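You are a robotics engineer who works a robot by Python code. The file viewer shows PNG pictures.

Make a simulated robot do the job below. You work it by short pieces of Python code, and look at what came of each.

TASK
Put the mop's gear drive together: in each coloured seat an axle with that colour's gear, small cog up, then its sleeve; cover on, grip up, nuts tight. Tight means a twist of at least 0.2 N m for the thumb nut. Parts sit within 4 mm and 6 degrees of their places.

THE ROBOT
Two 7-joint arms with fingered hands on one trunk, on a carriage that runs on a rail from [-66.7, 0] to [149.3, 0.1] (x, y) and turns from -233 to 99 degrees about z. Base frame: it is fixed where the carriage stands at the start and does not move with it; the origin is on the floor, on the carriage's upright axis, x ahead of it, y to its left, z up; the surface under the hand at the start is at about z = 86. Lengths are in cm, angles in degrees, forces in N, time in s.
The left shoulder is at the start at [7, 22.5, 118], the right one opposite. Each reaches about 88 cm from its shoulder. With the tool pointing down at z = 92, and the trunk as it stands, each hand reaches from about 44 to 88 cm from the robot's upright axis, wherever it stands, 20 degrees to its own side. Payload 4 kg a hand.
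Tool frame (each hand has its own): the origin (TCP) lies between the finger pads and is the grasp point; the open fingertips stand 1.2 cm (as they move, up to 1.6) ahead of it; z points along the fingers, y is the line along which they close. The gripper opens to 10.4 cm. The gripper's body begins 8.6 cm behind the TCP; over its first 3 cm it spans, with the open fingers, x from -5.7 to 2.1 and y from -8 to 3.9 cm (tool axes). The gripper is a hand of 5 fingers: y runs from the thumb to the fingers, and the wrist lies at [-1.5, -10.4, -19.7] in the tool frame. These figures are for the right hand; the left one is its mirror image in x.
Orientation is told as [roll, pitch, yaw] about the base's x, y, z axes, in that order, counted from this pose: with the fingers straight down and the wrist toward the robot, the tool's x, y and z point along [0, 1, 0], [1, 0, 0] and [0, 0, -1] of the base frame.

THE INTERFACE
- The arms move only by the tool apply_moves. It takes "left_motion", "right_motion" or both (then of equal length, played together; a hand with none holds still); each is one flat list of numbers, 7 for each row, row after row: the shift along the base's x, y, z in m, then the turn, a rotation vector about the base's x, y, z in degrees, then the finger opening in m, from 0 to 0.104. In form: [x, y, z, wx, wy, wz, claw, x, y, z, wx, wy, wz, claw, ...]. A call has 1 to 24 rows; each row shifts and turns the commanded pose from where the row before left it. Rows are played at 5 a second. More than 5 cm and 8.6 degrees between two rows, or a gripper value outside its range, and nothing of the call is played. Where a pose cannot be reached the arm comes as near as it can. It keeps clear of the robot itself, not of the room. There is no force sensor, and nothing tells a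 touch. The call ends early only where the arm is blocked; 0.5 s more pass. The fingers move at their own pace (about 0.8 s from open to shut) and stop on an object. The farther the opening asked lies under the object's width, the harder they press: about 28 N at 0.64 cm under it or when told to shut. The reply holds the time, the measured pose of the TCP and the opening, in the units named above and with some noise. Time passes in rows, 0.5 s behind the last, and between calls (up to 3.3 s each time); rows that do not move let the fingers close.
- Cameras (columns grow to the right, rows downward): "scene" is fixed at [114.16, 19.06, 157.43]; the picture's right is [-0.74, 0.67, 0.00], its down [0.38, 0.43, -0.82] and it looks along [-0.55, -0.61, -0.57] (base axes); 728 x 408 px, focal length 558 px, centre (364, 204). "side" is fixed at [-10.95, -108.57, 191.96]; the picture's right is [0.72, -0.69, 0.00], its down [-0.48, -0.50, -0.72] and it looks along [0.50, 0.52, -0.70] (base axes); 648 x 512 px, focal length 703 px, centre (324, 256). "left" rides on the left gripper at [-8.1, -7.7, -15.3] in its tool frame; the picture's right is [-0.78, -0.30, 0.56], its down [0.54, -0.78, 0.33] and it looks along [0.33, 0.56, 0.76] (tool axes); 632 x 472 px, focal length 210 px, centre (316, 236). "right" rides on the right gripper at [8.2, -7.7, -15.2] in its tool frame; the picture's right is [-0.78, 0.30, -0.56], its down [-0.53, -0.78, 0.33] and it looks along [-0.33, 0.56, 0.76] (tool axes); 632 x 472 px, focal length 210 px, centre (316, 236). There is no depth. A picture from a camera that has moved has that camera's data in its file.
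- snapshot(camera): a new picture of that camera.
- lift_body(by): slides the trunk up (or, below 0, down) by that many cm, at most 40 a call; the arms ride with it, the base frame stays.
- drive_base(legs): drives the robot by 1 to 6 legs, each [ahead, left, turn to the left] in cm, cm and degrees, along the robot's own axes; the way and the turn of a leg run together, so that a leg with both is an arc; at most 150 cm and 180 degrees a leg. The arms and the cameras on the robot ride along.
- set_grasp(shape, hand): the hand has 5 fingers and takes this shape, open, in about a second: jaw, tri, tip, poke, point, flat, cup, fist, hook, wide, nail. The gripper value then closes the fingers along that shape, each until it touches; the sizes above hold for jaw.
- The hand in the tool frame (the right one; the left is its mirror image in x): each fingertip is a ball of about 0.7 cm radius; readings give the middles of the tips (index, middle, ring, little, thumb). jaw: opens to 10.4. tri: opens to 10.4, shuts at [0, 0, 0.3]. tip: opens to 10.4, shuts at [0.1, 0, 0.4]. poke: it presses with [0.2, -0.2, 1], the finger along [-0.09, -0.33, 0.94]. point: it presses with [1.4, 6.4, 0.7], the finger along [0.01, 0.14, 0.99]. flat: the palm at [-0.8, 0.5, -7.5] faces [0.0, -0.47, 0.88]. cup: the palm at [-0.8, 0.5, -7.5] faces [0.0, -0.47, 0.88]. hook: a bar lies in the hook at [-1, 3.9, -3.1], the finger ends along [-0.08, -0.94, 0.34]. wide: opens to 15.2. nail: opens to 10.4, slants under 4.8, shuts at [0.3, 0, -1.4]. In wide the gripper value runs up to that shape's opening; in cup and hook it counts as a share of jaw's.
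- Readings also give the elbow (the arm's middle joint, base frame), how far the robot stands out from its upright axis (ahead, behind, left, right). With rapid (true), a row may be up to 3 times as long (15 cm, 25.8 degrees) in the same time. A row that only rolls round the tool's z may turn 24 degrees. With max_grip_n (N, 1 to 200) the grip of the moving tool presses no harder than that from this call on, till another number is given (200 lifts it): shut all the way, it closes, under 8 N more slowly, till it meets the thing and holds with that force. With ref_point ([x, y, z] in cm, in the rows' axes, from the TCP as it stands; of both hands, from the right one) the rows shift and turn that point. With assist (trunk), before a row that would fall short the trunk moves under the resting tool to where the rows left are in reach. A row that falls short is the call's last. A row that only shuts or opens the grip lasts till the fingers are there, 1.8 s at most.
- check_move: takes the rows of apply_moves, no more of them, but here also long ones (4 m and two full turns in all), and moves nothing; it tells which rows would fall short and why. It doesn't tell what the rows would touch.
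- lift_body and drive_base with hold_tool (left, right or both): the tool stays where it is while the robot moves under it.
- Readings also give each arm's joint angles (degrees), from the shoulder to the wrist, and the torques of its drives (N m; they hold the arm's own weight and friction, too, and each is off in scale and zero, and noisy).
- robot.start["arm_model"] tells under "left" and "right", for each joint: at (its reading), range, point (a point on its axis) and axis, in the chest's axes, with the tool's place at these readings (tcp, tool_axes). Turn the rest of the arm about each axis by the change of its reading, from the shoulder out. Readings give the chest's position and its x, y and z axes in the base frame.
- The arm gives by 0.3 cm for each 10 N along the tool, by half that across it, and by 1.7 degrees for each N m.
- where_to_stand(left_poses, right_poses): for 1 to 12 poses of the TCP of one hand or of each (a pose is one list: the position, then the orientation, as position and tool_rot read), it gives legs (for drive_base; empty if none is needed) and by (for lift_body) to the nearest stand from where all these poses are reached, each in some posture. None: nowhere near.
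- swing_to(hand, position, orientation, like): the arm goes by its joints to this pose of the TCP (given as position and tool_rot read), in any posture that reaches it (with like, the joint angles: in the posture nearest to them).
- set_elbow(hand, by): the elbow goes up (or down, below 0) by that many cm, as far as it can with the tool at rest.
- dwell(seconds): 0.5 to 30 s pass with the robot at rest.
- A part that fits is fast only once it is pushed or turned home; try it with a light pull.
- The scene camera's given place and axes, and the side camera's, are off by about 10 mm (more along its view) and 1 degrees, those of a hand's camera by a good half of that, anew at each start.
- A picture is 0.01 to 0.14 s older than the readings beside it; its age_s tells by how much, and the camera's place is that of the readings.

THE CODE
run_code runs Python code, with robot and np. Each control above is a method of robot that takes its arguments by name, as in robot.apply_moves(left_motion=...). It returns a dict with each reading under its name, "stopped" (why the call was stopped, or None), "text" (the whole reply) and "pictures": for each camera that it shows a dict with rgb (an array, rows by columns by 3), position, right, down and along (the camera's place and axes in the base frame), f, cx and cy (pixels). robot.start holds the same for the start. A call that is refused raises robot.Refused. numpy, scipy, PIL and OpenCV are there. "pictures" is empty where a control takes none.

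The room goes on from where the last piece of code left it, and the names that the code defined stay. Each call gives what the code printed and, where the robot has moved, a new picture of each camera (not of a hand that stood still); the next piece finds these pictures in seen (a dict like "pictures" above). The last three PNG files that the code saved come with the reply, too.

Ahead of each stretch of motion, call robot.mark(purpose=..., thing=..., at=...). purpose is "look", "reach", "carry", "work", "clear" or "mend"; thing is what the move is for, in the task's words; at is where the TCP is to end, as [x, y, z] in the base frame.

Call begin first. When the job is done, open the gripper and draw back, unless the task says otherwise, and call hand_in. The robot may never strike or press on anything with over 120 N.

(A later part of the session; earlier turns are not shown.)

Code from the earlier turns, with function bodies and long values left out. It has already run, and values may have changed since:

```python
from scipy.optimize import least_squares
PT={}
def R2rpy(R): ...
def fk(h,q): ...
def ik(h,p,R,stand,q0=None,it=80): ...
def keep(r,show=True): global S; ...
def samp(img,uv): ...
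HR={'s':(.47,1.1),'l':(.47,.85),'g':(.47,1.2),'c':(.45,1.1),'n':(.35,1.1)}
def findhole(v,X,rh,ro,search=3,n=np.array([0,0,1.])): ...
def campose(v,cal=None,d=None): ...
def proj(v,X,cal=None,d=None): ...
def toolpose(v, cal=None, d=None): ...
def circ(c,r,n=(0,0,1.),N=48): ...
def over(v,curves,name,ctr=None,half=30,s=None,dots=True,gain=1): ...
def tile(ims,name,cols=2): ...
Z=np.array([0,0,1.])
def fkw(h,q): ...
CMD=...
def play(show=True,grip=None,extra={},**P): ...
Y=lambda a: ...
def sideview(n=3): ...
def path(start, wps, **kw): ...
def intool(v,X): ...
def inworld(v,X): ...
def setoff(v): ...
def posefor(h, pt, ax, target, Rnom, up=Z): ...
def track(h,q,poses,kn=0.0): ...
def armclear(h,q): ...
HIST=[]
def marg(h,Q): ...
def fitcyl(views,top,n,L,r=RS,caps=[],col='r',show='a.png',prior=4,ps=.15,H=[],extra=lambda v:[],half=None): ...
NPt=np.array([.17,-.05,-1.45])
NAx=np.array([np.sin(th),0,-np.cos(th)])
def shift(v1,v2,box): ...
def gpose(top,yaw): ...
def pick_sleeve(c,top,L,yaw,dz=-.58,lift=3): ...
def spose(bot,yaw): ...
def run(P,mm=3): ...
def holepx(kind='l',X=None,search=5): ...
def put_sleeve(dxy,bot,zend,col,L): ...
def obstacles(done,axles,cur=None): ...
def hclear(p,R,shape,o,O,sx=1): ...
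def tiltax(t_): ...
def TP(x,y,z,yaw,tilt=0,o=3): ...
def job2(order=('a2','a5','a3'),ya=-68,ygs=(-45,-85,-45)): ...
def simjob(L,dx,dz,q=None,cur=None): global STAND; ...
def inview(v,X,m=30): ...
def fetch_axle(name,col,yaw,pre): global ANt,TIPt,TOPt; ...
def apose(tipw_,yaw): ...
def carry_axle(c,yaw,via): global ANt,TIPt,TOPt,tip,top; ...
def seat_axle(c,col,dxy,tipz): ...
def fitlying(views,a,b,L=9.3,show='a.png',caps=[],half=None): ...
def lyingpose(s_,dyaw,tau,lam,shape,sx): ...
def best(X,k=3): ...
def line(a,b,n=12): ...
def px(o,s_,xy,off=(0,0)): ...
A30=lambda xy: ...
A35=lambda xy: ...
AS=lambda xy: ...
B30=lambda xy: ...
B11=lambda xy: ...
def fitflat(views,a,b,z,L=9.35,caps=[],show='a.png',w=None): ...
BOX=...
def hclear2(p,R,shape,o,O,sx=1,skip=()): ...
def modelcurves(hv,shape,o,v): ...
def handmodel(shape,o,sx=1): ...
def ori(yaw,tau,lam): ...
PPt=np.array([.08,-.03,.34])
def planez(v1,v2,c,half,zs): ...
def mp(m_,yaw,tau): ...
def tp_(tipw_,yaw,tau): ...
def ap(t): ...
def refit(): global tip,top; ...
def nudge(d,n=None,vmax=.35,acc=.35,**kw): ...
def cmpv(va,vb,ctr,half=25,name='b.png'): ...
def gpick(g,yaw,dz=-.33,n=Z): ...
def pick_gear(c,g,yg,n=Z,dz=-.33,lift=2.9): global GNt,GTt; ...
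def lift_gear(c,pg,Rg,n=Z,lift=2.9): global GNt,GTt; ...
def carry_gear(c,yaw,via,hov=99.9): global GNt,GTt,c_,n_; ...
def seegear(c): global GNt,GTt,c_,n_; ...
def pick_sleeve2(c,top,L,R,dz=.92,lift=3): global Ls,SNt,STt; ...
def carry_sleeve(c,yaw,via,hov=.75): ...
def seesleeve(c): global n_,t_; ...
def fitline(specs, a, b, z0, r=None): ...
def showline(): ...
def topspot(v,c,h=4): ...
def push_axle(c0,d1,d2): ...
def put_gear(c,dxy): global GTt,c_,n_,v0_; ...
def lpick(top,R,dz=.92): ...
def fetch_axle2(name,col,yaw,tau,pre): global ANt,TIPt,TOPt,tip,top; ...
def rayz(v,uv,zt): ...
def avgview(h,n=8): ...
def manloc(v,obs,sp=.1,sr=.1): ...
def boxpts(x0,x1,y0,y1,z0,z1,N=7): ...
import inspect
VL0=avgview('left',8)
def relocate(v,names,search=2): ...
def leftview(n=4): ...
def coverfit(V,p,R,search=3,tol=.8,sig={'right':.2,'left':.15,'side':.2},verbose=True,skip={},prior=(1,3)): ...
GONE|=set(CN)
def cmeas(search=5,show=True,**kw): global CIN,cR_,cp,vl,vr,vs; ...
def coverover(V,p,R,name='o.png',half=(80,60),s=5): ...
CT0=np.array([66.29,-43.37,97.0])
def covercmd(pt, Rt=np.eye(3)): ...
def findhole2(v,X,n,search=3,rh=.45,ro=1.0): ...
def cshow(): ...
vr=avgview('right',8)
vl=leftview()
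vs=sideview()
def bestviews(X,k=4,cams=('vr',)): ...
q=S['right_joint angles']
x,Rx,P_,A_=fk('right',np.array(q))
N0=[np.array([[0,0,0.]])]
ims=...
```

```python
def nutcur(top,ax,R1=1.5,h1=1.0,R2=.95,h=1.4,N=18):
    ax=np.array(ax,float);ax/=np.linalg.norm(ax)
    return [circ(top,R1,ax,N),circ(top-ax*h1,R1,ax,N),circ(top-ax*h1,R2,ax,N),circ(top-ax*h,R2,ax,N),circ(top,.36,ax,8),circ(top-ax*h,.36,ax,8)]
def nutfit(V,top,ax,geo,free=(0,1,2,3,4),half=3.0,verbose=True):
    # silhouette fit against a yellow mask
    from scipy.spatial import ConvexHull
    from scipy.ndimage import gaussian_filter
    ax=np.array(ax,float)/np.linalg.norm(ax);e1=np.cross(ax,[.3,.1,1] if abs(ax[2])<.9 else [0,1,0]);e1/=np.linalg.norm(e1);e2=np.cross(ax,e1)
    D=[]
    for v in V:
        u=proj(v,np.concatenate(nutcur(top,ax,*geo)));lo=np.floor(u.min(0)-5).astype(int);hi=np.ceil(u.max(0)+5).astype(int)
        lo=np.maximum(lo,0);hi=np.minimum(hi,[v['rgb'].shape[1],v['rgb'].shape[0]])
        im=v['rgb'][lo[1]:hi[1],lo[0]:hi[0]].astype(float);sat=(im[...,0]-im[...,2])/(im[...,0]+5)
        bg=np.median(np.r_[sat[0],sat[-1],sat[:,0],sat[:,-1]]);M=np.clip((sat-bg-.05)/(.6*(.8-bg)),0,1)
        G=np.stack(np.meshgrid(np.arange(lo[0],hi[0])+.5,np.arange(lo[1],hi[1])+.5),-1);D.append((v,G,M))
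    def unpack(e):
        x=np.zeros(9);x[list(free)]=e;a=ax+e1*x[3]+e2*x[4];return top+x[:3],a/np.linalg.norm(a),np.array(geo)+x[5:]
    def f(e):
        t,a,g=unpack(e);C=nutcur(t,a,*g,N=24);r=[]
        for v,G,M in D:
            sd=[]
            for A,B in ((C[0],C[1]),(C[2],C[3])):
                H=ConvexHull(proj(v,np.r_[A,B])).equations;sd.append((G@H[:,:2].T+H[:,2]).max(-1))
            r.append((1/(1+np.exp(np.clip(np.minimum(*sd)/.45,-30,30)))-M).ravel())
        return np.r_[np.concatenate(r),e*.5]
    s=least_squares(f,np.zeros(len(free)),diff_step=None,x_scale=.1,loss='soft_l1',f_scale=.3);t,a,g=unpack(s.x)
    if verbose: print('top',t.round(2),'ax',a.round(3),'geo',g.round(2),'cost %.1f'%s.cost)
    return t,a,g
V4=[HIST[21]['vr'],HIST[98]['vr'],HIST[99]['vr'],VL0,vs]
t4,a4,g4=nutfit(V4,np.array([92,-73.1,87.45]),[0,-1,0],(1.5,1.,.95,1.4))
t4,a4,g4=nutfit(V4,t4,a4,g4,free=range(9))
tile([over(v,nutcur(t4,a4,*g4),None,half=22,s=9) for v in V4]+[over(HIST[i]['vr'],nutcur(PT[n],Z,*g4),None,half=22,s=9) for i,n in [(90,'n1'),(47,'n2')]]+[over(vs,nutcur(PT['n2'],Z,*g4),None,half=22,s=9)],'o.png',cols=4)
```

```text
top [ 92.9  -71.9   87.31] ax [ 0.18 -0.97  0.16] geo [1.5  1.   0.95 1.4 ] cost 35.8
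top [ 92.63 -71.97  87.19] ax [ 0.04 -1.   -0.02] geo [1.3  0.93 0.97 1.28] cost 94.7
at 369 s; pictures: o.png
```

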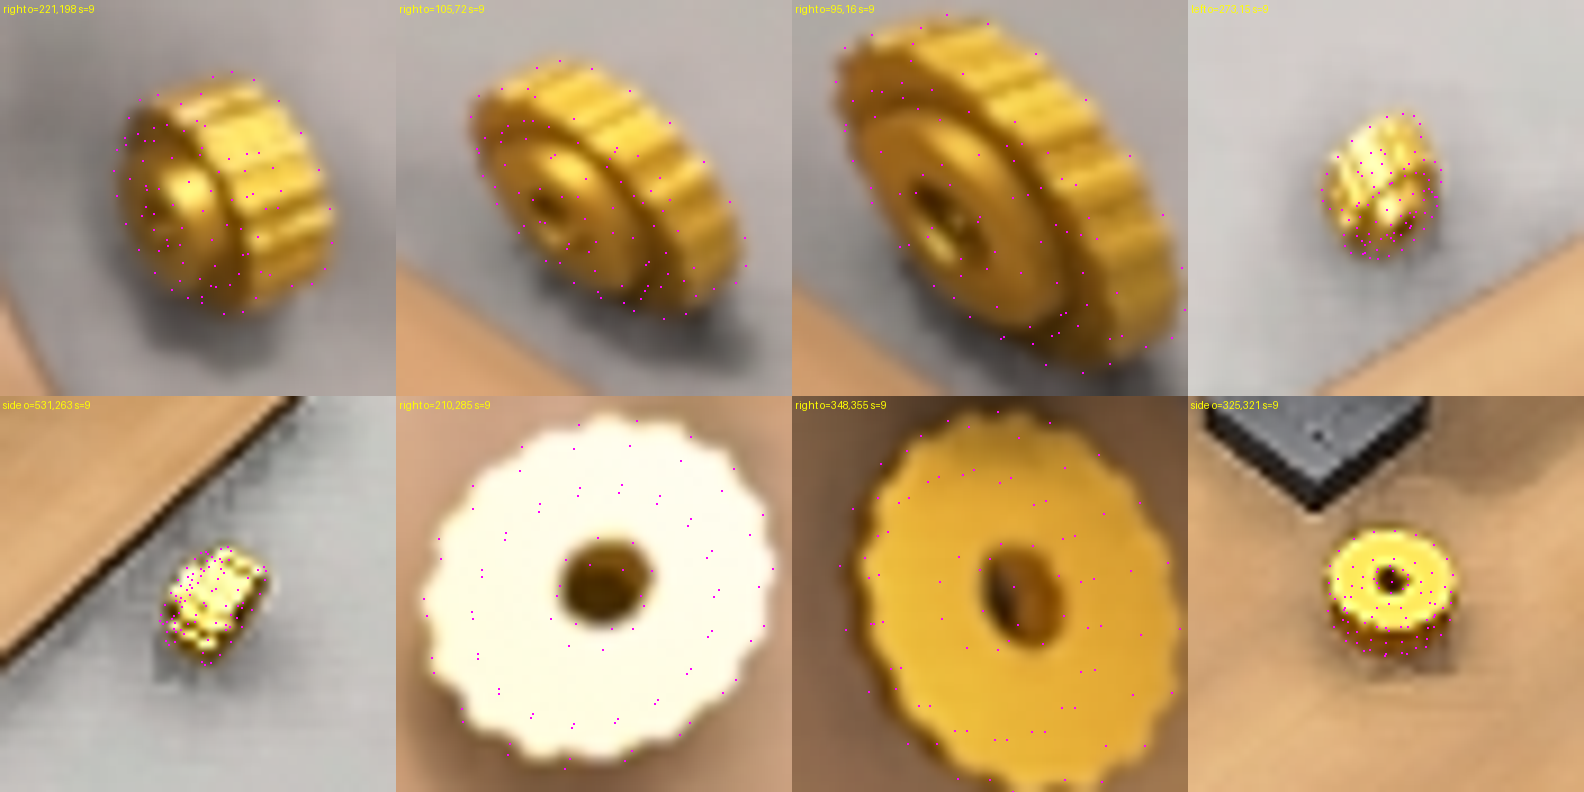

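```python
PT['n4']=t4.copy();NG=(1.3,.97,.95,1.33)
def yawscan(h,q0,p0,R0_,p,y0=-90,lam=0,tau=0):
    P=path([p0,R0_,3],[(np.array(p),ori(y0,tau,lam),None)],vmax=3,wmax=6,acc=3);q=track(h,q0,P)[-1];out={}
    for sg in(1,-1):
        ys=y0+sg*np.arange(0,300,5);Q=track(h,q,[(np.array(p),ori(y,tau,lam),0) for y in ys])
        for y,qq in zip(ys,Q):
            x,R,P_=fkw(h,qq)
            if marg(h,qq[None])<3 or np.linalg.norm(x-p)>.3: break
            out[int(y)]=(qq.round(),P_[3].round())
    return out
for n in('pFL','pNL','pFR','pNR'):
    o=yawscan('right',S['right_joint angles'],CMD['right'][0],CMD['right'][1],np.array([*PT[n][:2],98.6]));ks=sorted(o)
    print(n,ks[0],ks[-1])
    for k in ks[::8]+[ks[-1]]: print('   ',k,o[k])
for n in('n1','n2','n3'):
    o=yawscan('right',S['right_joint angles'],CMD['right'][0],CMD['right'][1],np.array([*PT[n][:2],88.4]));ks=sorted(o)
    print(n,ks[:1],ks[-1:])
```

```text
pFL -115 150
    -115 (array([  32.,    9.,  -64.,  106.,   -4., -110.,   83.]), array([ 52., -26., 109.]))
    -75 (array([ 37.,  24., -67., 114.,  13., -84.,  57.]), array([ 44., -27., 112.]))
    -35 (array([ 46.,  33., -71., 109.,  44., -59.,  17.]), array([ 39., -29., 117.]))
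    5 (array([ 56.,  31., -76.,  95.,  83., -58., -40.]), array([ 40., -32., 120.]))
    45 (array([ 61.,  20., -77.,  78., 100., -80., -83.]), array([ 46., -36., 121.]))
    85 (array([  66.,    8.,  -84.,   64.,  100., -100., -118.]), array([ 53., -38., 123.]))
    125 (array([  70.,    0.,  -93.,   62.,   92., -111., -149.]), array([ 58., -39., 125.]))
    150 (array([  73.,   -1.,  -99.,   68.,   85., -112., -167.]), array([ 59., -39., 127.]))
pNL -105 170
    -105 (array([  27.,   14.,  -68.,  118.,   -7., -110.,   79.]), array([ 50., -23., 108.]))
    -65 (array([ 34.,  28., -71., 124.,  13., -83.,  54.]), array([ 42., -25., 112.]))
    -25 (array([ 46.,  37., -76., 118.,  45., -57.,  13.]), array([ 37., -28., 118.]))
    15 (array([ 57.,  34., -82., 105.,  85., -57., -42.]), array([ 39., -32., 121.]))
    55 (array([ 62.,  23., -84.,  90., 101., -79., -83.]), array([ 45., -36., 122.]))
    95 (array([  67.,   11.,  -90.,   80.,  101.,  -98., -115.]), array([ 51., -38., 124.]))
    135 (array([  71.,    3.,  -98.,   80.,   94., -109., -144.]), array([ 56., -39., 125.]))
    170 (array([  75.,    0., -106.,   88.,   83., -110., -167.]), array([ 58., -40., 128.]))
pFR -140 105
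    -140 (array([  27.,   40.,  -51.,  119.,    9., -110.,   98.]), array([ 35., -21., 114.]))
    -100 (array([ 27.,  56., -54., 124.,  18., -77.,  72.]), array([ 29., -17., 119.]))
    -60 (array([ 34.,  67., -61., 118.,  45., -45.,  27.]), array([ 25., -16., 125.]))
    -20 (array([ 45.,  65., -66., 105.,  92., -47., -43.]), array([ 26., -19., 126.]))
    20 (array([ 51.,  54., -67.,  90., 105., -75., -85.]), array([ 30., -24., 124.]))
    60 (array([  58.,   44.,  -72.,   80.,  102.,  -98., -115.]), array([ 34., -29., 124.]))
    100 (array([  63.,   37.,  -80.,   81.,   91., -111., -144.]), array([ 37., -33., 125.]))
    105 (array([  64.,   36.,  -82.,   81.,   90., -112., -148.]), array([ 38., -33., 125.]))
pNR -135 115
    -135 (array([  20.,   46.,  -53.,  131.,    7., -110.,  100.]), array([ 33., -17., 114.]))
    -95 (array([ 20.,  64., -56., 134.,  14., -74.,  75.]), array([ 26., -14., 122.]))
    -55 (array([ 29.,  75., -63., 128.,  41., -40.,  29.]), array([ 24., -13., 128.]))
    -15 (array([ 41.,  72., -69., 115.,  93., -44., -46.]), array([ 24., -16., 128.]))
    25 (array([ 48.,  62., -69., 103., 105., -72., -85.]), array([ 27., -21., 126.]))
    65 (array([  55.,   51.,  -74.,   96.,  101.,  -95., -113.]), array([ 31., -26., 124.]))
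    105 (array([  60.,   43.,  -81.,   97.,   91., -110., -139.]), array([ 34., -30., 124.]))
    115 (array([  61.,   42.,  -83.,   99.,   87., -112., -145.]), array([ 35., -31., 124.]))
n1 [-145] [50]
n2 [-185] [100]
n3 [-175] [-50]
at 369 s; pictures: none, as the robot has not moved
```

```python
BOX['cover']=(52.7,79.9,-48.2,-38.55,97.0);BOX['bar']=(63.3,69.3,-40.9,-39.9,98.5);BOX.pop('batten',None)
O=obstacles('RYGBW',[])
X,rr=handmodel('tri',4);print(len(X),np.c_[X,rr][36:].round(1).tolist())
for y in(-120,-100,-90,-75,-60,-30,0,20,40):
    p=np.array([*PT['n1'][:2],88.35]);P=path(CMD['right'],[(p,Y(y),None)],vmax=3,wmax=6,acc=3);Q=track('right',S['right_joint angles'],P)
    print(y,hclear2(p,Y(y),'tri',4,O,skip=range(0,36)),Q[-1].round(),armclear('right',Q[-1])[0].round(1))
```

```text
120 [[-0.8, 0.2, -3.3, 0.8], [-0.9, 0.8, -3.3, 0.8], [-0.9, 1.3, -3.3, 0.8], [-0.9, 1.9, -3.2, 0.8], [-0.9, 2.5, -3.2, 0.8], [-0.9, 3.1, -3.2, 0.8], [-0.9, 3.1, -3.2, 1.0], [-0.9, 2.9, -4.2, 1.0], [-0.9, 2.7, -5.1, 1.0], [-0.9, 2.5, -6.1, 1.0], [-1.0, 2.4, -7.0, 1.0], [-1.0, 2.2, -8.0, 1.0], [-0.8, 0.2, -3.3, 0.8], [-0.8, 0.1, -3.6, 0.8], [-0.8, -0.0, -4.0, 0.8], [-0.8, -0.2, -4.3, 0.8], [-0.8, -0.3, -4.7, 0.8], [-0.8, -0.4, -5.0, 0.8], [-2.6, 0.2, -3.6, 0.8], [-2.6, 0.7, -3.6, 0.8], [-2.6, 1.3, -3.6, 0.8], [-2.6, 1.8, -3.5, 0.8], [-2.6, 2.4, -3.5, 0.8], [-2.7, 2.9, -3.5, 0.8], [-2.7, 2.9, -3.5, 1.0], [-2.7, 2.8, -4.4, 1.0], [-2.8, 2.6, -5.3, 1.0], [-2.8, 2.5, -6.2, 1.0], [-2.9, 2.3, -7.1, 1.0], [-2.9, 2.2, -8.0, 1.0], [-2.6, 0.2, -3.6, 0.8], [-2.5, 0.1, -3.9, 0.8], [-2.5, -0.0, -4.3, 0.8], [-2.5, -0.2, -4.6, 0.8], [-2.4, -0.3, -5.0, 0.8], [-2.4, -0.4, -5.3, 0.8], [-4.1, 0.2, -4.3, 0.8], [-4.1, 0.6, -4.3, 0.8], [-4.2, 1.0, -4.3, 0.8], [-4.2, 1.5, -4.2, 0.8], [-4.2, 1.9, -4.2, 0.8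], [-4.3, 2.3, -4.2, 0.8], [-4.3, 2.3, -4.2, 1.0], [-4.4, 2.3, -5.0, 1.0], [-4.4, 2.3, -5.7, 1.0], [-4.5, 2.2, -6.5, 1.0], [-4.6, 2.2, -7.2, 1.0], [-4.7, 2.2, -8.0, 1.0], [-4.1, 0.2, -4.3, 0.8], [-4.1, 0.1, -4.6, 0.8], [-4.0, -0.0, -5.0, 0.8], [-4.0, -0.2, -5.3, 0.8], [-3.9, -0.3, -5.7, 0.8], [-3.9, -0.4, -6.0, 0.8], [0.4, 2.0, -9.0, 1.8], [0.4, 0.4, -9.9, 1.8], [0.4, -1.2, -10.8, 1.8], [0.4, -2.8, -11.7, 1.8], [0.3, -4.4, -12.6, 1.8], [0.3, -6.0, -13.5, 1.8], [-1.8, 2.0, -9.0, 1.8], [-1.7, 0.4, -9.9, 1.8], [-1.7, -1.2, -10.8, 1.8], [-1.6, -2.8, -11.7, 1.8], [-1.5, -4.4, -12.6, 1.8], [-1.4, -6.0, -13.5, 1.8], [-4.0, 2.0, -9.0, 1.8], [-3.8, 0.4, -9.9, 1.8], [-3.7, -1.2, -10.8, 1.8], [-3.5, -2.8, -11.7, 1.8], [-3.4, -4.4, -12.6, 1.8], [-3.2, -6.0, -13.5, 1.8], [-1.5, -6.5, -14.5, 4.2], [-1.5, -7.3, -15.5, 4.2], [-1.5, -8.1, -16.6, 4.2], [-1.5, -8.8, -17.6, 4.2], [-1.5, -9.6, -18.7, 4.2], [-1.5, -10.4, -19.7, 4.2], [8.2, -7.7, -15.2, 2.6], [7.8, -8.2, -16.0, 2.6], [7.3, -8.6, -16.7, 2.6], [6.9, -9.1, -17.5, 2.6], [6.4, -9.5, -18.2, 2.6], [6.0, -10.0, -19.0, 2.6]]
-120 (2.22, 'cover', [-4.0, 2.0, -9.0]) [ 33.  -9. -65.  68. -11. -92.  92.] 5.5
-100 (2.76, 'cover', [-3.7, -1.2, -10.8]) [ 34.  -1. -69.  76.  -5. -82.  78.] 4.7
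-90 (2.78, 'cover', [-3.7, -1.2, -10.8]) [ 35.   2. -70.  79.  -1. -76.  71.] 3.6
-75 (2.75, 'cover', [-3.5, -2.8, -11.7]) [ 37.   7. -72.  82.   6. -67.  59.] 2.1
-60 (1.78, 'pFLs', [-1.5, -6.5, -14.5]) [ 40.  10. -75.  82.  16. -58.  45.] 0.9
-30 (1.41, 'pFLs', [-1.5, -6.5, -14.5]) [ 50.  14. -83.  77.  48. -42.   7.] 0.3
0 (3.25, 'pNLs', [8.2, -7.7, -15.2]) [ 56.  10. -87.  64.  88. -44. -47.] 2.6
20 (2.5, 'pFLs', [8.2, -7.7, -15.2]) [ 57.   4. -85.  52. 100. -58. -76.] 4.7
40 (3.4, 'board', [-0.9, 3.1, -3.2]) [  60.   -5.  -85.   34.  105.  -72. -101.] 6.8
at 369 s; pictures: none, as the robot has not moved
```

```python
pc,Rc,oc=CMD['right']
robot.mark(purpose='clear',thing='cover',at=[66.3,-40.5,102])
play(right=[(pc+[0,0,.08],Rc,2.6),(pc+[0,0,.15],Rc,2.6),(pc+[0,0,.3],Rc,2.6)],show=False,grip=6)
R1=Y(-95);n1=PT['n1']
P=path(CMD['right'],[(pc+[0,0,4.0],Rc,None),(np.array([84.,-49,102.]),R1,4.0),(np.array([n1[0]+.1,n1[1],97.]),R1,None),(np.array([n1[0]+.1,n1[1],91.5]),R1,None)],vmax=3,wmax=6,acc=1.0,rnd=2)
cl=[hclear2(p,R,'tri',o,O)[0] for p,R,o in P];print(cl)
robot.mark(purpose='reach',thing='nut',at=[87.1,-51.4,88.4])
if min(cl[2:])>1: run(P)
vr=avgview('right',8);vr['tp'],vr['tR']=toolpose(vr);vl=leftview();vs=sideview()
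coverover([vl,vs],CT0,np.eye(3),'o2.png',half=(100,75),s=4)
```

```text
[0.89, 1.7, 2.9, 2.62, 3.91, 3.62, 3.0, 3.59, 4.91, 5.48, 5.8, 4.61, 3.65, 3.51, 3.28]
15 [ 37.   1. -70.  82.  -0. -84.  74.] marg 9.5 j2 42 clear 6.2 every row is in reach
t 373.6 right pos [ 87.34 -51.51  91.27] err [ 0.14 -0.12 -0.23] rot [0.5, -0.1, -95.2] rerr [-0.14 -0.49 -0.2 ] open 4.1 
  tips [[0.83, 2.71, 0.4], [-0.85, 2.75, 0.42], [-2.46, -0.69, -5.67], [-3.61, -0.84, -6.11], [0.0, -2.81, 0.36]] 
  q [37.2, 1.2, -69.9, 81.9, -0.3, -83.6, 74.4] tau [14.59, -6.79, 3.2, 5.23, -0.37, 0.26, 0.14]
at 374 s; pictures: scene, right, side, o2.png
```

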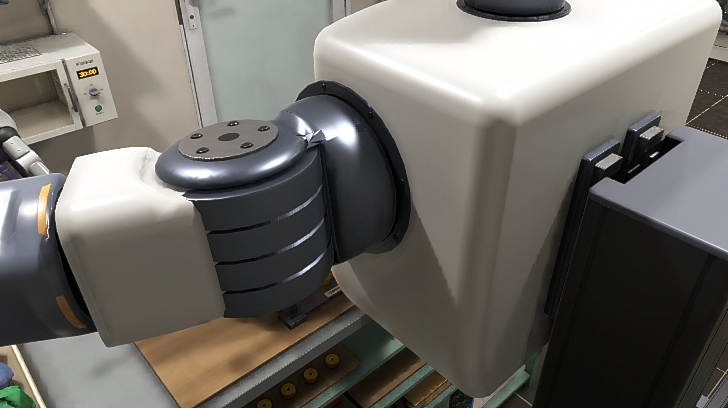

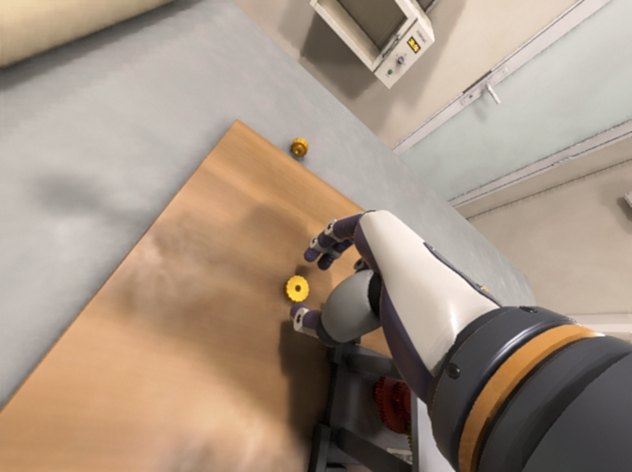

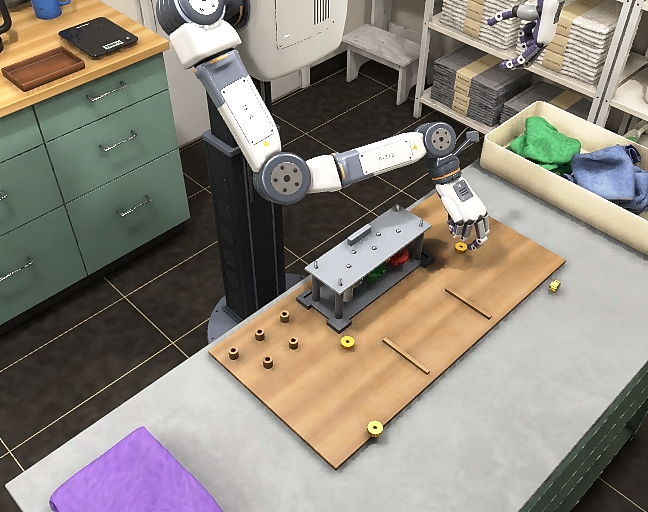

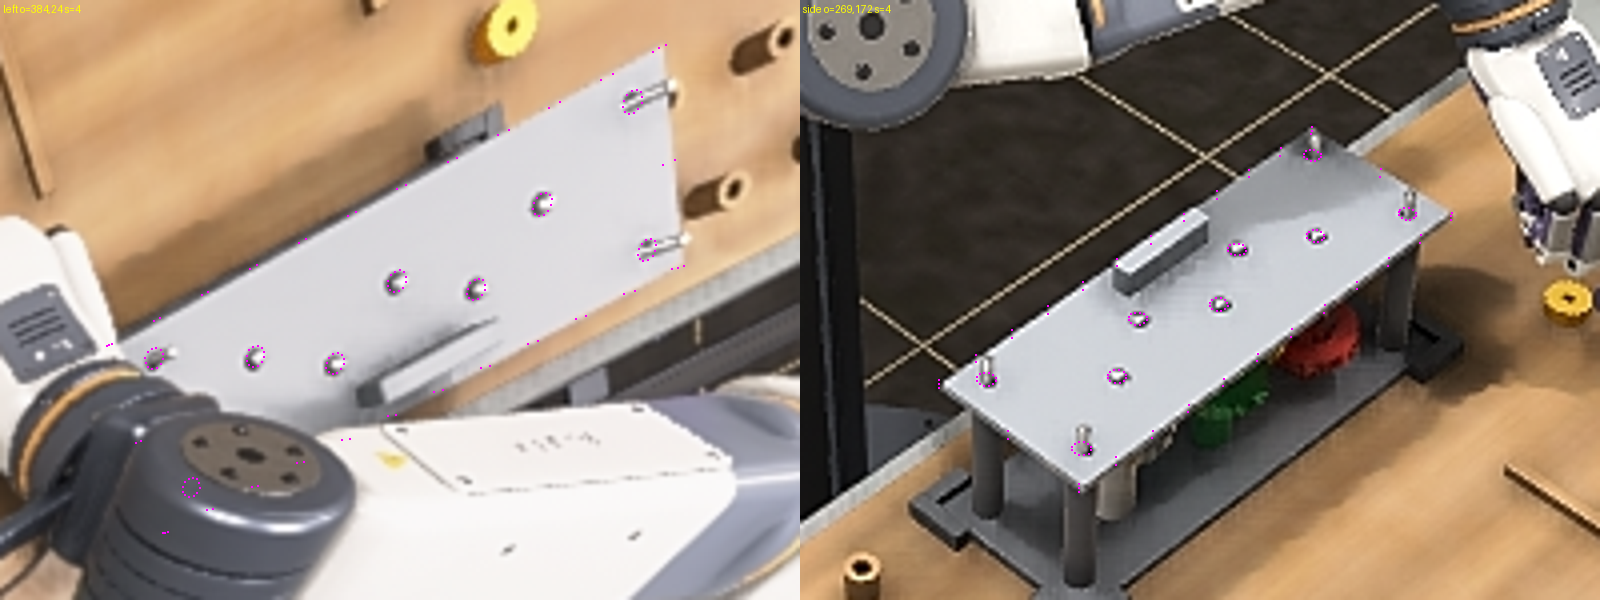

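```python
V4.append(vr)
o=findhole(vr,PT['n1'],*HR['n']);print(o,proj(vr,PT['n1']))
manloc(vr,[('n1',o[0],.15)],.1,.05);setoff(vr)
NP=np.array([0,-.02,.35])   # knurl centre in the tool
def ngrip(top,R,dz=0.): return posefor('right',NP,None,np.array(top)+[0,0,-.47+dz],R)
p1,R1c=ngrip(PT['n1'],Y(-95));print(p1,R2rpy(R1c))
P=path(CMD['right'],[(p1,R1c,None)],vmax=1.0,acc=.4);run(P)
vr=avgview('right',8);o=findhole(vr,PT['n1'],*HR['n']);manloc(vr,[('n1',o[0],.15)],.1,.05);print(intool(vr,PT['n1']))
vl=leftview();vs=sideview()
tile([over(v,nutcur(PT['n1'],Z,*NG),None,half=45,s=6) for v in (vr,vl,vs)],'o.png',cols=3)
```

```text
(array([297.99, 288.35]), np.float64(134.2504186898808)) [298.81 288.24]
[[0.02, -0.0]] d [ 0.08 -0.01  0.01  0.    0.01 -0.  ] tool [ 87.19 -51.46  91.23] [  0.26   0.08 -95.19] off [-0.01 -0.07 -0.27]
[ 87.11 -51.34  88.66] [ -0.26  -0.08 -94.81]
6 [ 36.   1. -71.  78.  -2. -80.  75.] marg 24.0 j2 1 clear 4.4 every row is in reach
t 375.1 right pos [ 87.14 -51.46  88.55] err [ 0.03 -0.12 -0.11] rot [0.1, -0.3, -95.2] rerr [-0.25 -0.34 -0.39] open 4.1 
  tips [[0.83, 2.71, 0.4], [-0.85, 2.75, 0.42], [-2.46, -0.69, -5.67], [-3.61, -0.84, -6.11], [0.0, -2.81, 0.36]] 
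  q [36.2, 1.1, -71.7, 77.9, -1.7, -79.6, 76.4] tau [14.48, -7.2, 3.2, 5.22, -0.33, 0.17, 0.12]
[[-0.04, -0.02]] d [-0.39 -0.13  0.02  0.01 -0.02  0.  ] tool [ 87.33 -51.46  88.31] [ -0.08  -0.3  -95.23] off [ 0.22 -0.13 -0.35]
[-0.23 -0.05 -0.2 ]
at 375 s; pictures: scene, right, side, o.png
```

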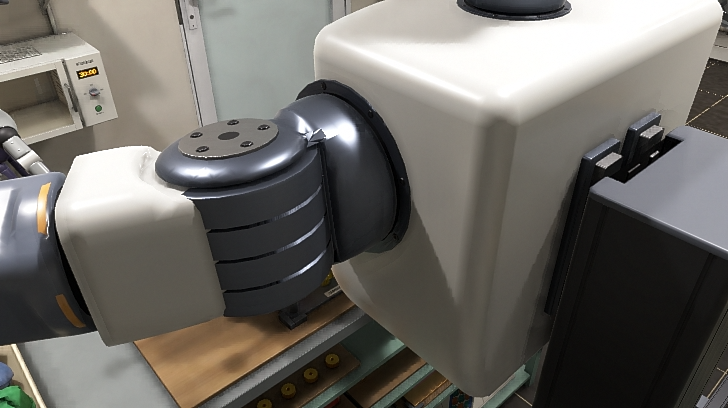

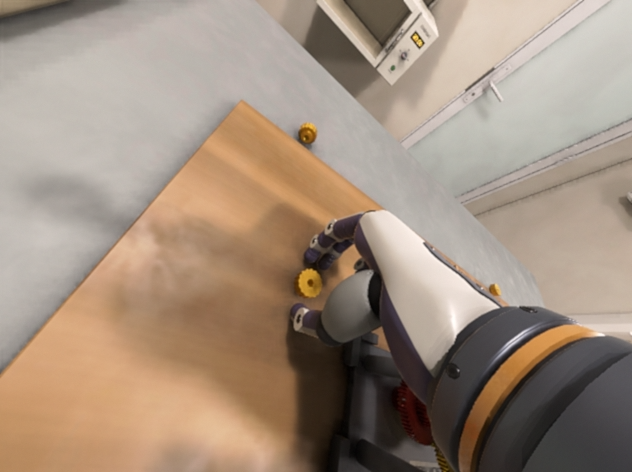

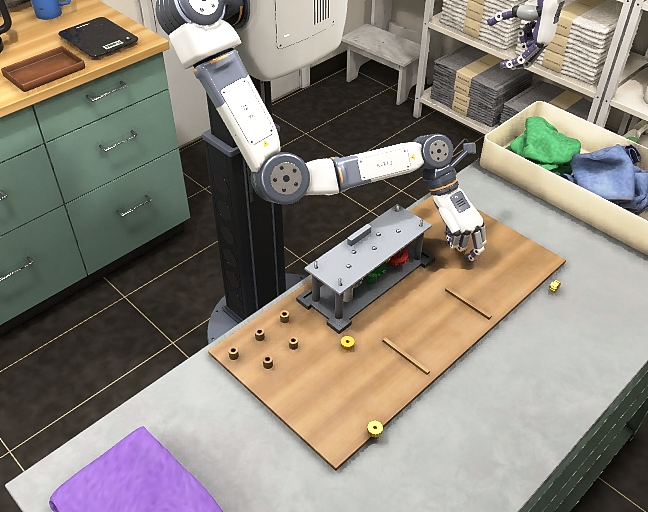

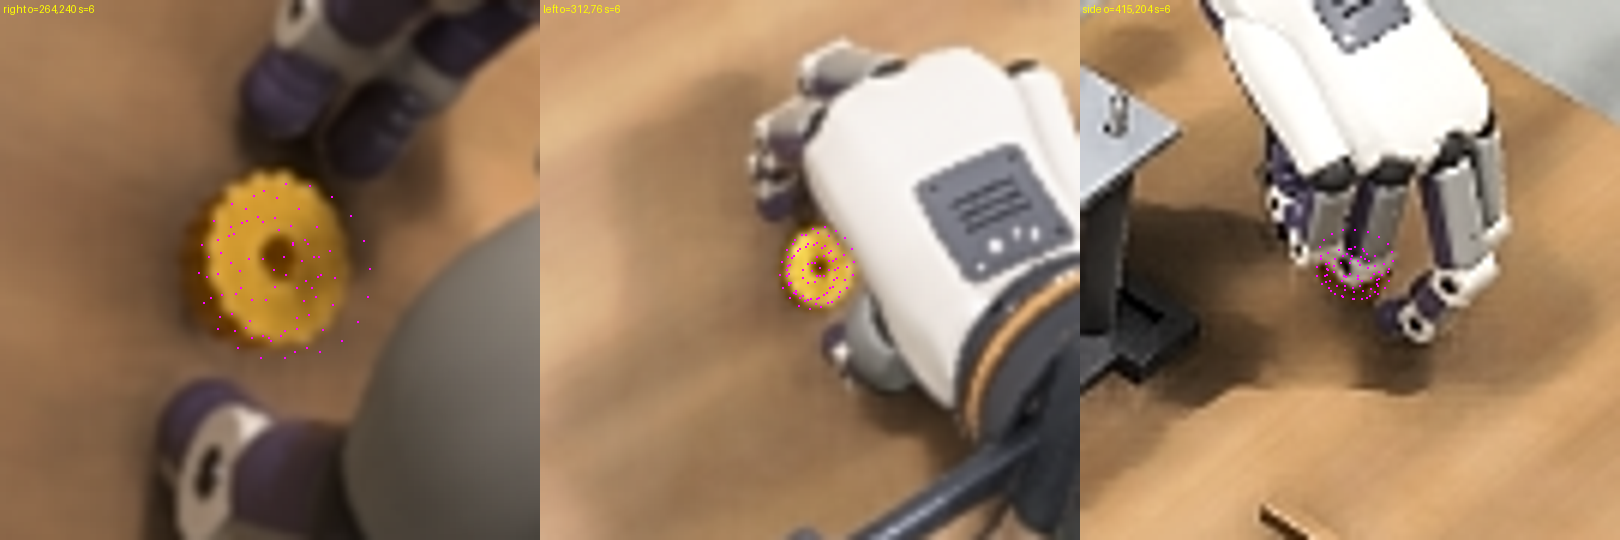

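```python
def nuthole(v,X,n=Z,search=3,rh=.36,ro=.75):
    g=v['rgb'][:,:,:2].astype(float).mean(2);uv=proj(v,X)
    inn=np.concatenate([proj(v,circ(X,rh*k,n,16))-uv for k in(.35,.75)]);out=np.concatenate([proj(v,circ(X,r_,n,24))-uv for r_ in(rh*1.5,ro)])
    d=np.arange(-search,search+.01,.25);G=np.stack(np.meshgrid(d,d),-1).reshape(-1,1,2)+uv
    sc=np.percentile(samp(g,G+out),25,axis=1)-np.percentile(samp(g,G+inn),70,axis=1);c=G[sc.argmax(),0]
    xy=np.stack(np.meshgrid(np.linspace(-1,1,41),np.linspace(-1,1,41)),-1).reshape(-1,2);xy=xy[np.hypot(*xy.T)<=1]*rh*1.6
    n=np.array(n,float);e1=np.cross(n,[0,1,0] if abs(n[1])<.9 else [1,0,0]);e1/=np.linalg.norm(e1);e2=np.cross(n,e1)
    off=proj(v,X+np.outer(xy[:,0],e1)+np.outer(xy[:,1],e2))-uv;ring=proj(v,circ(X,ro,n,32))-uv
    for _ in range(4):
        A=np.c_[ring,np.ones(len(ring))];k=np.linalg.lstsq(A,samp(g,c+ring),rcond=None)[0];L0=np.c_[off,np.ones(len(off))]@k
        rel=(L0-samp(g,c+off))/L0;hi=np.percentile(rel,72);w=np.clip(rel/max(hi,.05)-.25,0,.5);c=c+(off*w[:,None]).sum(0)/w.sum()
    return c,round(float(sc.max()))
vr.pop('d');o=nuthole(vr,PT['n1']);print(o,proj(vr,PT['n1']));manloc(vr,[('n1',o[0],.15)],.1,.05);e=intool(vr,PT['n1']);print(e)
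if np.hypot(*e[:2])<.25:
    pc,Rc,oc=CMD['right'];p1=pc+[0,.05,-.08]
    play(right=[(p1,Rc,oc),(p1,Rc,0.),(p1,Rc,0.)],grip=6)
    vr=avgview('right',8);vr['tp'],vr['tR']=toolpose(vr);vl=leftview();vs=sideview()
    for v in(vr,vl):print(nuthole(v,PT['n1']),proj(v,PT['n1']))
    tile([over(v,nutcur(PT['n1'],Z,*NG),None,half=45,s=6) for v in (vr,vl,vs)],'o.png',cols=3)
```

```text
(array([311.21, 283.24]), 50) [310.33 282.89]
[[-0.02, -0.01]] d [-0.08 -0.03  0.01  0.   -0.01  0.  ] tool [ 87.04 -51.44  88.47] [ -0.09  -0.3  -95.23] off [-0.07 -0.1  -0.19]
[ 0.06 -0.05 -0.05]
t 377.1 right pos [ 86.98 -51.41  88.54] err [-0.13 -0.12 -0.04] rot [0.1, -0.3, -95.2] rerr [-0.25 -0.34 -0.39] open 1.96 
  tips [[0.88, 1.63, 0.41], [-0.97, 1.62, 0.38], [-2.41, -0.58, -6.11], [-3.61, -0.82, -6.74], [-0.01, -1.79, 0.28]] 
  q [36.1, 1.0, -71.8, 77.8, -1.8, -79.5, 76.5] tau [14.93, -6.34, 2.79, 5.24, -0.25, 0.07, 0.09]
(array([312.67, 283.25]), 39) [313.29 281.87]
(array([358.97, 120.86]), 75) [358.82 120.44]
at 377 s; pictures: scene, right, side, o.png
```

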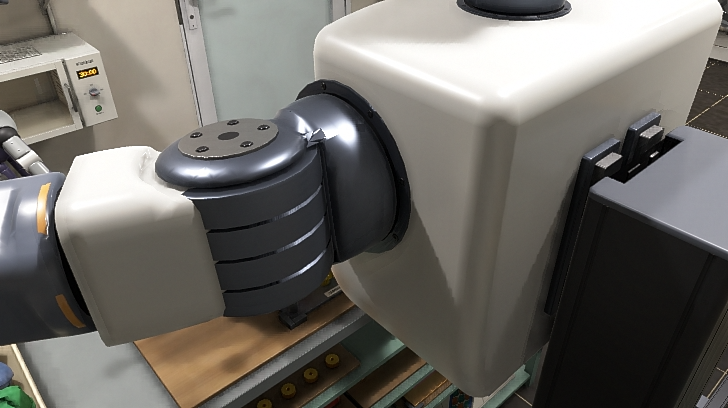

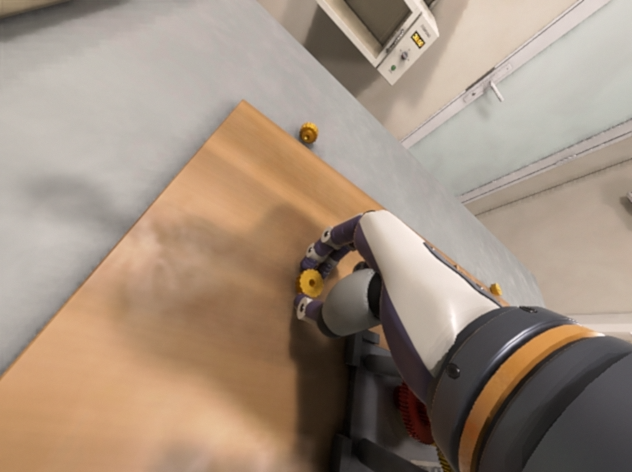

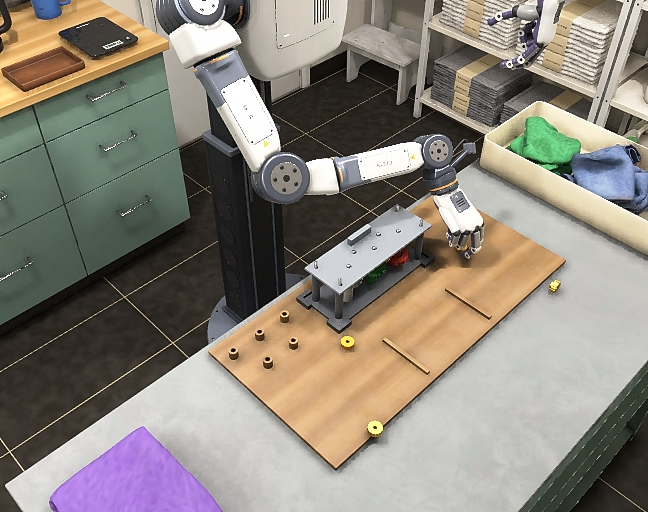

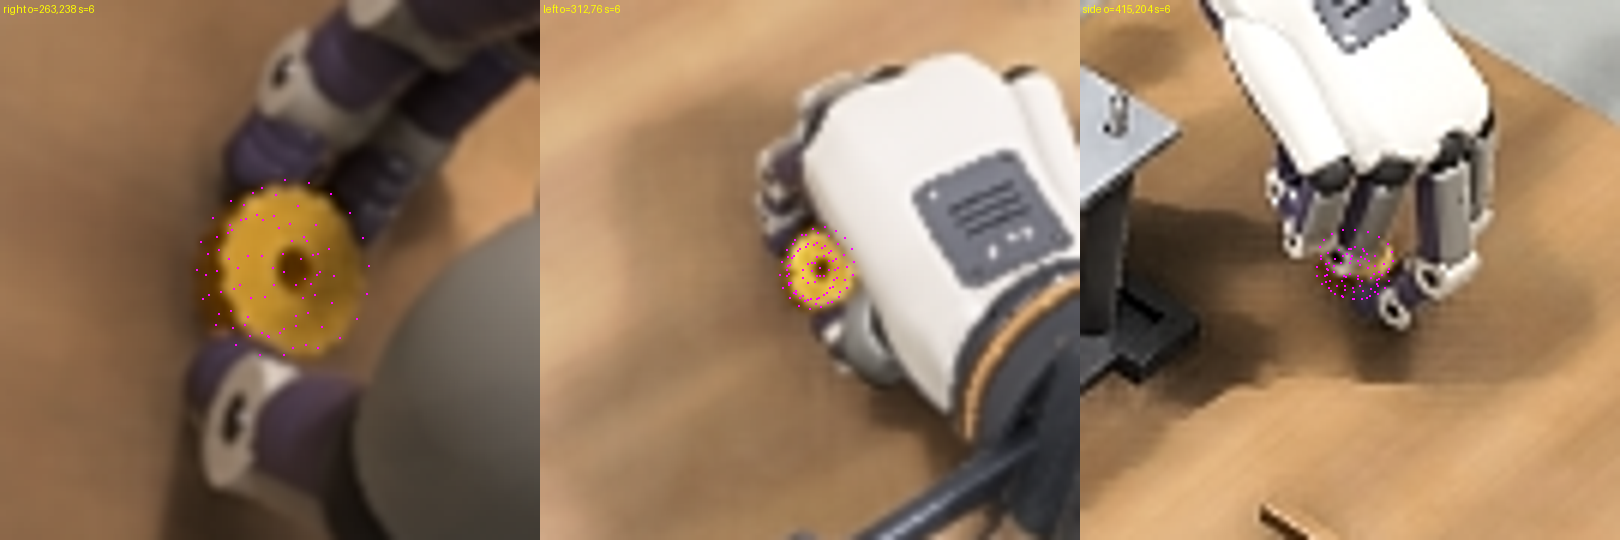

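```python
NT=rayz(vr,nuthole(vr,PT['n1'])[0],-.05);print(NT);GONE.add('n1')
pc,Rc,oc=CMD['right'];st=PT['pFL']
P=path(CMD['right'],[(pc+[0,0,3],Rc,None),(pc+[0,0,13.5],Y(-55),None),(np.array([st[0],st[1],102.2]),Y(90),None)],vmax=2.2,wmax=8.3,acc=.8,rnd=2)
print([hclear2(p,R,'tri',2,O)[0] for p,R,o in P]);print([(*p.round(1).tolist(),round(R2rpy(R)[2])) for p,R,o in P])
robot.mark(purpose='carry',thing='nut',at=[78.1,-46.6,99.3])
if min(hclear2(p,R,'tri',2,O)[0] for p,R,o in P[2:])>1: run(P)
vr=avgview('right',8);vr['tp'],vr['tR']=toolpose(vr);vl=leftview();vs=sideview()
def stud(n): return [circ([*PT[n][:2],98.5],.3,N=10),circ([*PT[n][:2],97.0],.45,N=12)]
tile([over(v,nutcur(inworld(vr,NT),-vr['tR'][:,2],*NG)[:4]+stud('pFL'),None,half=45,s=6) for v in (vr,vl,vs)],'o.png',cols=3)
```

```text
[-0.09  0.02 -0.05]
[0.9, 2.21, 3.59, 4.42, 5.58, 5.9, 6.56, 6.86, 6.47, 6.02, 5.64, 5.29, 5.0, 4.77, 4.59, 4.42, 4.19, 3.99, 3.83, 3.68, 3.54, 3.38, 3.08, 2.91, 2.86, 2.89, 2.91]
[(87.1, -51.3, 89.1, -95), (87.1, -51.3, 90.4, -95), (87.1, -51.3, 92.5, -91), (87.1, -51.3, 94.6, -83), (87.1, -51.3, 96.7, -75), (87.1, -51.3, 98.8, -67), (87.1, -51.3, 100.8, -59), (86.9, -51.2, 101.9, -51), (86.4, -50.9, 102.1, -44), (85.9, -50.7, 102.1, -36), (85.4, -50.4, 102.1, -28), (84.9, -50.1, 102.1, -20), (84.4, -49.9, 102.1, -12), (83.9, -49.6, 102.1, -4), (83.4, -49.4, 102.1, 4), (82.9, -49.1, 102.1, 12), (82.4, -48.8, 102.1, 20), (81.9, -48.6, 102.1, 28), (81.4, -48.3, 102.2, 36), (80.9, -48.1, 102.2, 44), (80.5, -47.8, 102.2, 52), (80.0, -47.5, 102.2, 60), (79.5, -47.3, 102.2, 68), (79.0, -47.0, 102.2, 76), (78.5, -46.8, 102.2, 84), (78.2, -46.6, 102.2, 88), (78.1, -46.6, 102.2, 90)]
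27 [  67.    8.  -80.   67.   99. -106. -118.] marg 8.8 j2 21 clear 4.6 every row is in reach
t 383.4 right pos [ 78.03 -46.5  102.15] err [-0.07  0.07 -0.05] rot [0.1, 0.0, 89.7] rerr [ 0.   0.1 -0.3] open 2.0 
  tips [[0.96, 1.59, 0.47], [-0.73, 1.56, 0.45], [-2.47, -0.52, -6.44], [-3.77, -0.48, -7.12], [0.12, -1.71, 0.33]] 
  q [71.1, 8.0, -86.2, 66.6, 104.3, -102.6, -118.8] tau [20.32, -2.43, 5.86, 0.87, 0.81, -0.37, 0.11]
at 383 s; pictures: scene, right, side, o.png
```

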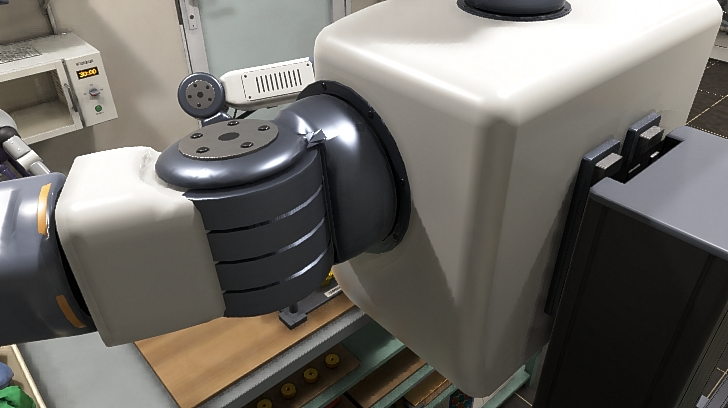

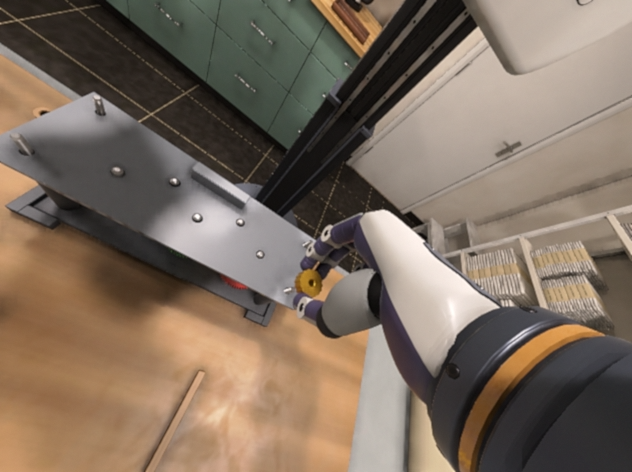

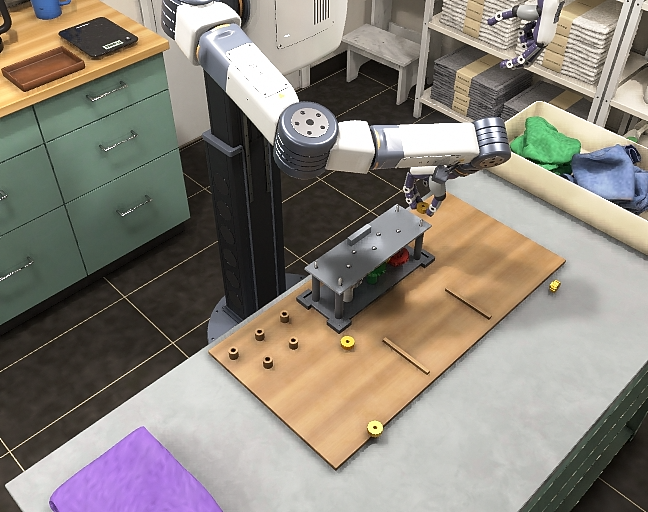

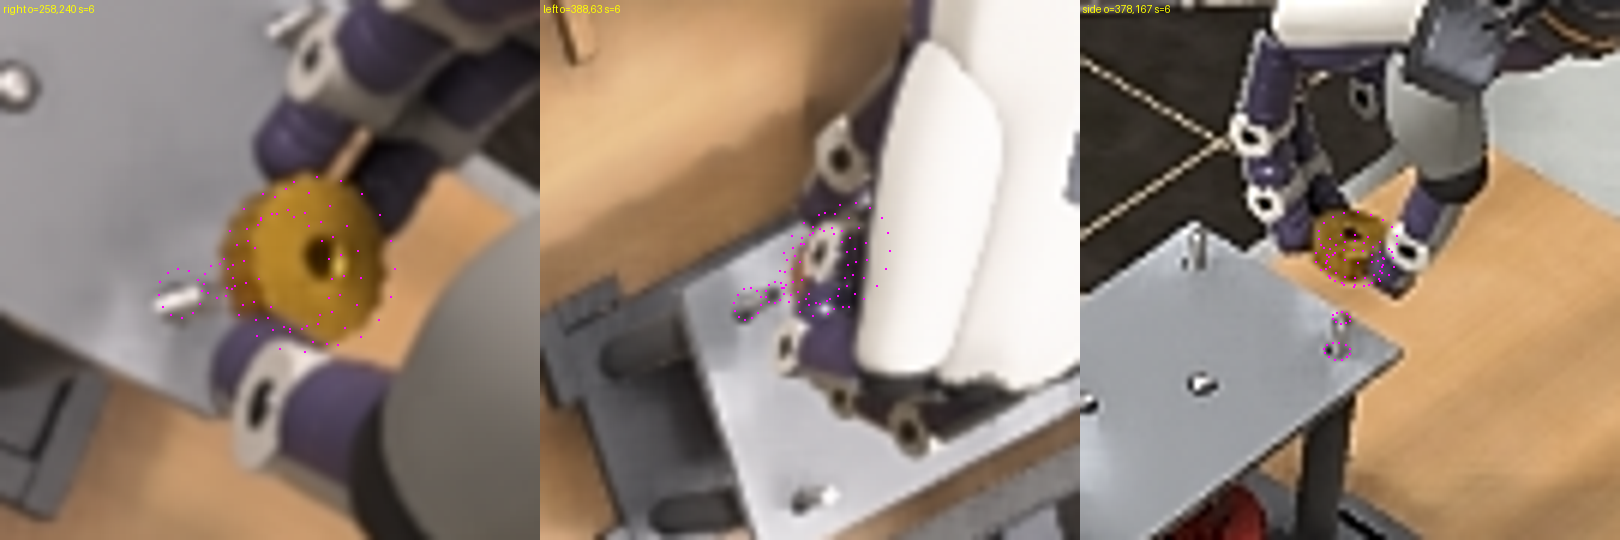

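```python
vr=avgview('right',12);vr['tp'],vr['tR']=toolpose(vr);vs=sideview(12)
AXT={c:np.array([*PT['s'+c][:2],97.0]) for c in 'RYGBW'}
ims=[over(vr,stud(n),None,half=22,s=9,gain=1.3) for n in('pFL','pNL','pFR','pNR')]+[over(vr,[circ(AXT[c],.47,N=12)],None,half=22,s=9,gain=1.3) for c in 'RYGW']
tile(ims,'o.png',cols=4)
tile([over(v,N0,None,ctr=inworld(vr,NT)-[0,0,1.2],half=h_,s=s_,gain=1.5) for v,h_,s_ in ((vr,30,13),(vs,20,19))],'o2.png')
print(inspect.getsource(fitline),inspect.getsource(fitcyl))
```

```text
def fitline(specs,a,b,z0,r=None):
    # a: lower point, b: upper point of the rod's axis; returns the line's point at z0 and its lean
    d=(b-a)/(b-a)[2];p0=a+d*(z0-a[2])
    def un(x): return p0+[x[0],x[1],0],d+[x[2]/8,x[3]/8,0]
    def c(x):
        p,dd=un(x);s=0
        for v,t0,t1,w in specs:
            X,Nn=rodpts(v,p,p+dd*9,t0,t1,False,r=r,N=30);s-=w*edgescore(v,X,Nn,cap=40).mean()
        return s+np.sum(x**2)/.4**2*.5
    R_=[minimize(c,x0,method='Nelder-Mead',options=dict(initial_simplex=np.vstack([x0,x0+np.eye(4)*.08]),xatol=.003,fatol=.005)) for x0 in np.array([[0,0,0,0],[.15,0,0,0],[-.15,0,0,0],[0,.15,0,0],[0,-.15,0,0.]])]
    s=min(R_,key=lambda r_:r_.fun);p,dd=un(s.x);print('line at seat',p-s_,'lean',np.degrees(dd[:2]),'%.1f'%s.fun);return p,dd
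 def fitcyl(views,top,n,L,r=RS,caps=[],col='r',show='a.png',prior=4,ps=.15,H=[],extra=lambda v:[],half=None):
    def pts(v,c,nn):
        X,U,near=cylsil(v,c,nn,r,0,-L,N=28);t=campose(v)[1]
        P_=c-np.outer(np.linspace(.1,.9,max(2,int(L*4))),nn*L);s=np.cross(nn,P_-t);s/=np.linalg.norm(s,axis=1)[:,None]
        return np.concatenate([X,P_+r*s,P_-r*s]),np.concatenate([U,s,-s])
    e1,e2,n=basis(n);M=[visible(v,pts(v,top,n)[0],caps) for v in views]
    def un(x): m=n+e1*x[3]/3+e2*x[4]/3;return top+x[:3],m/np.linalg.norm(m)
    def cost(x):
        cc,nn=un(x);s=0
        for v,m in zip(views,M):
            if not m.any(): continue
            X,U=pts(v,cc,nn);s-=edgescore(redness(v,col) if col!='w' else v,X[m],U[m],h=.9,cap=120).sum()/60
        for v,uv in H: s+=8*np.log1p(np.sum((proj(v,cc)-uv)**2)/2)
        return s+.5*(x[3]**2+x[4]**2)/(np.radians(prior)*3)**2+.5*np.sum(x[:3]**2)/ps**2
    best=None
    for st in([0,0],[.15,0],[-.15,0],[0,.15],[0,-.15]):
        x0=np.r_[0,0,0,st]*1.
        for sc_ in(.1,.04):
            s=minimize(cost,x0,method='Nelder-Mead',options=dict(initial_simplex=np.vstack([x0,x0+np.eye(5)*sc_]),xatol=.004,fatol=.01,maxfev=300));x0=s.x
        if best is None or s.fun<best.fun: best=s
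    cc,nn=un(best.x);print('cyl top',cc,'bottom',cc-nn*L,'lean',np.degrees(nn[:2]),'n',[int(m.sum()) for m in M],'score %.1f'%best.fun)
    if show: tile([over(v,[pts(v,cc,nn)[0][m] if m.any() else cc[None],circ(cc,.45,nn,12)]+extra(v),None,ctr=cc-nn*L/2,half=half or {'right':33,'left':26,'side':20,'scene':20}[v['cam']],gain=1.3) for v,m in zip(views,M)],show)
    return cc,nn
at 383 s; pictures: o.png, o2.png
```

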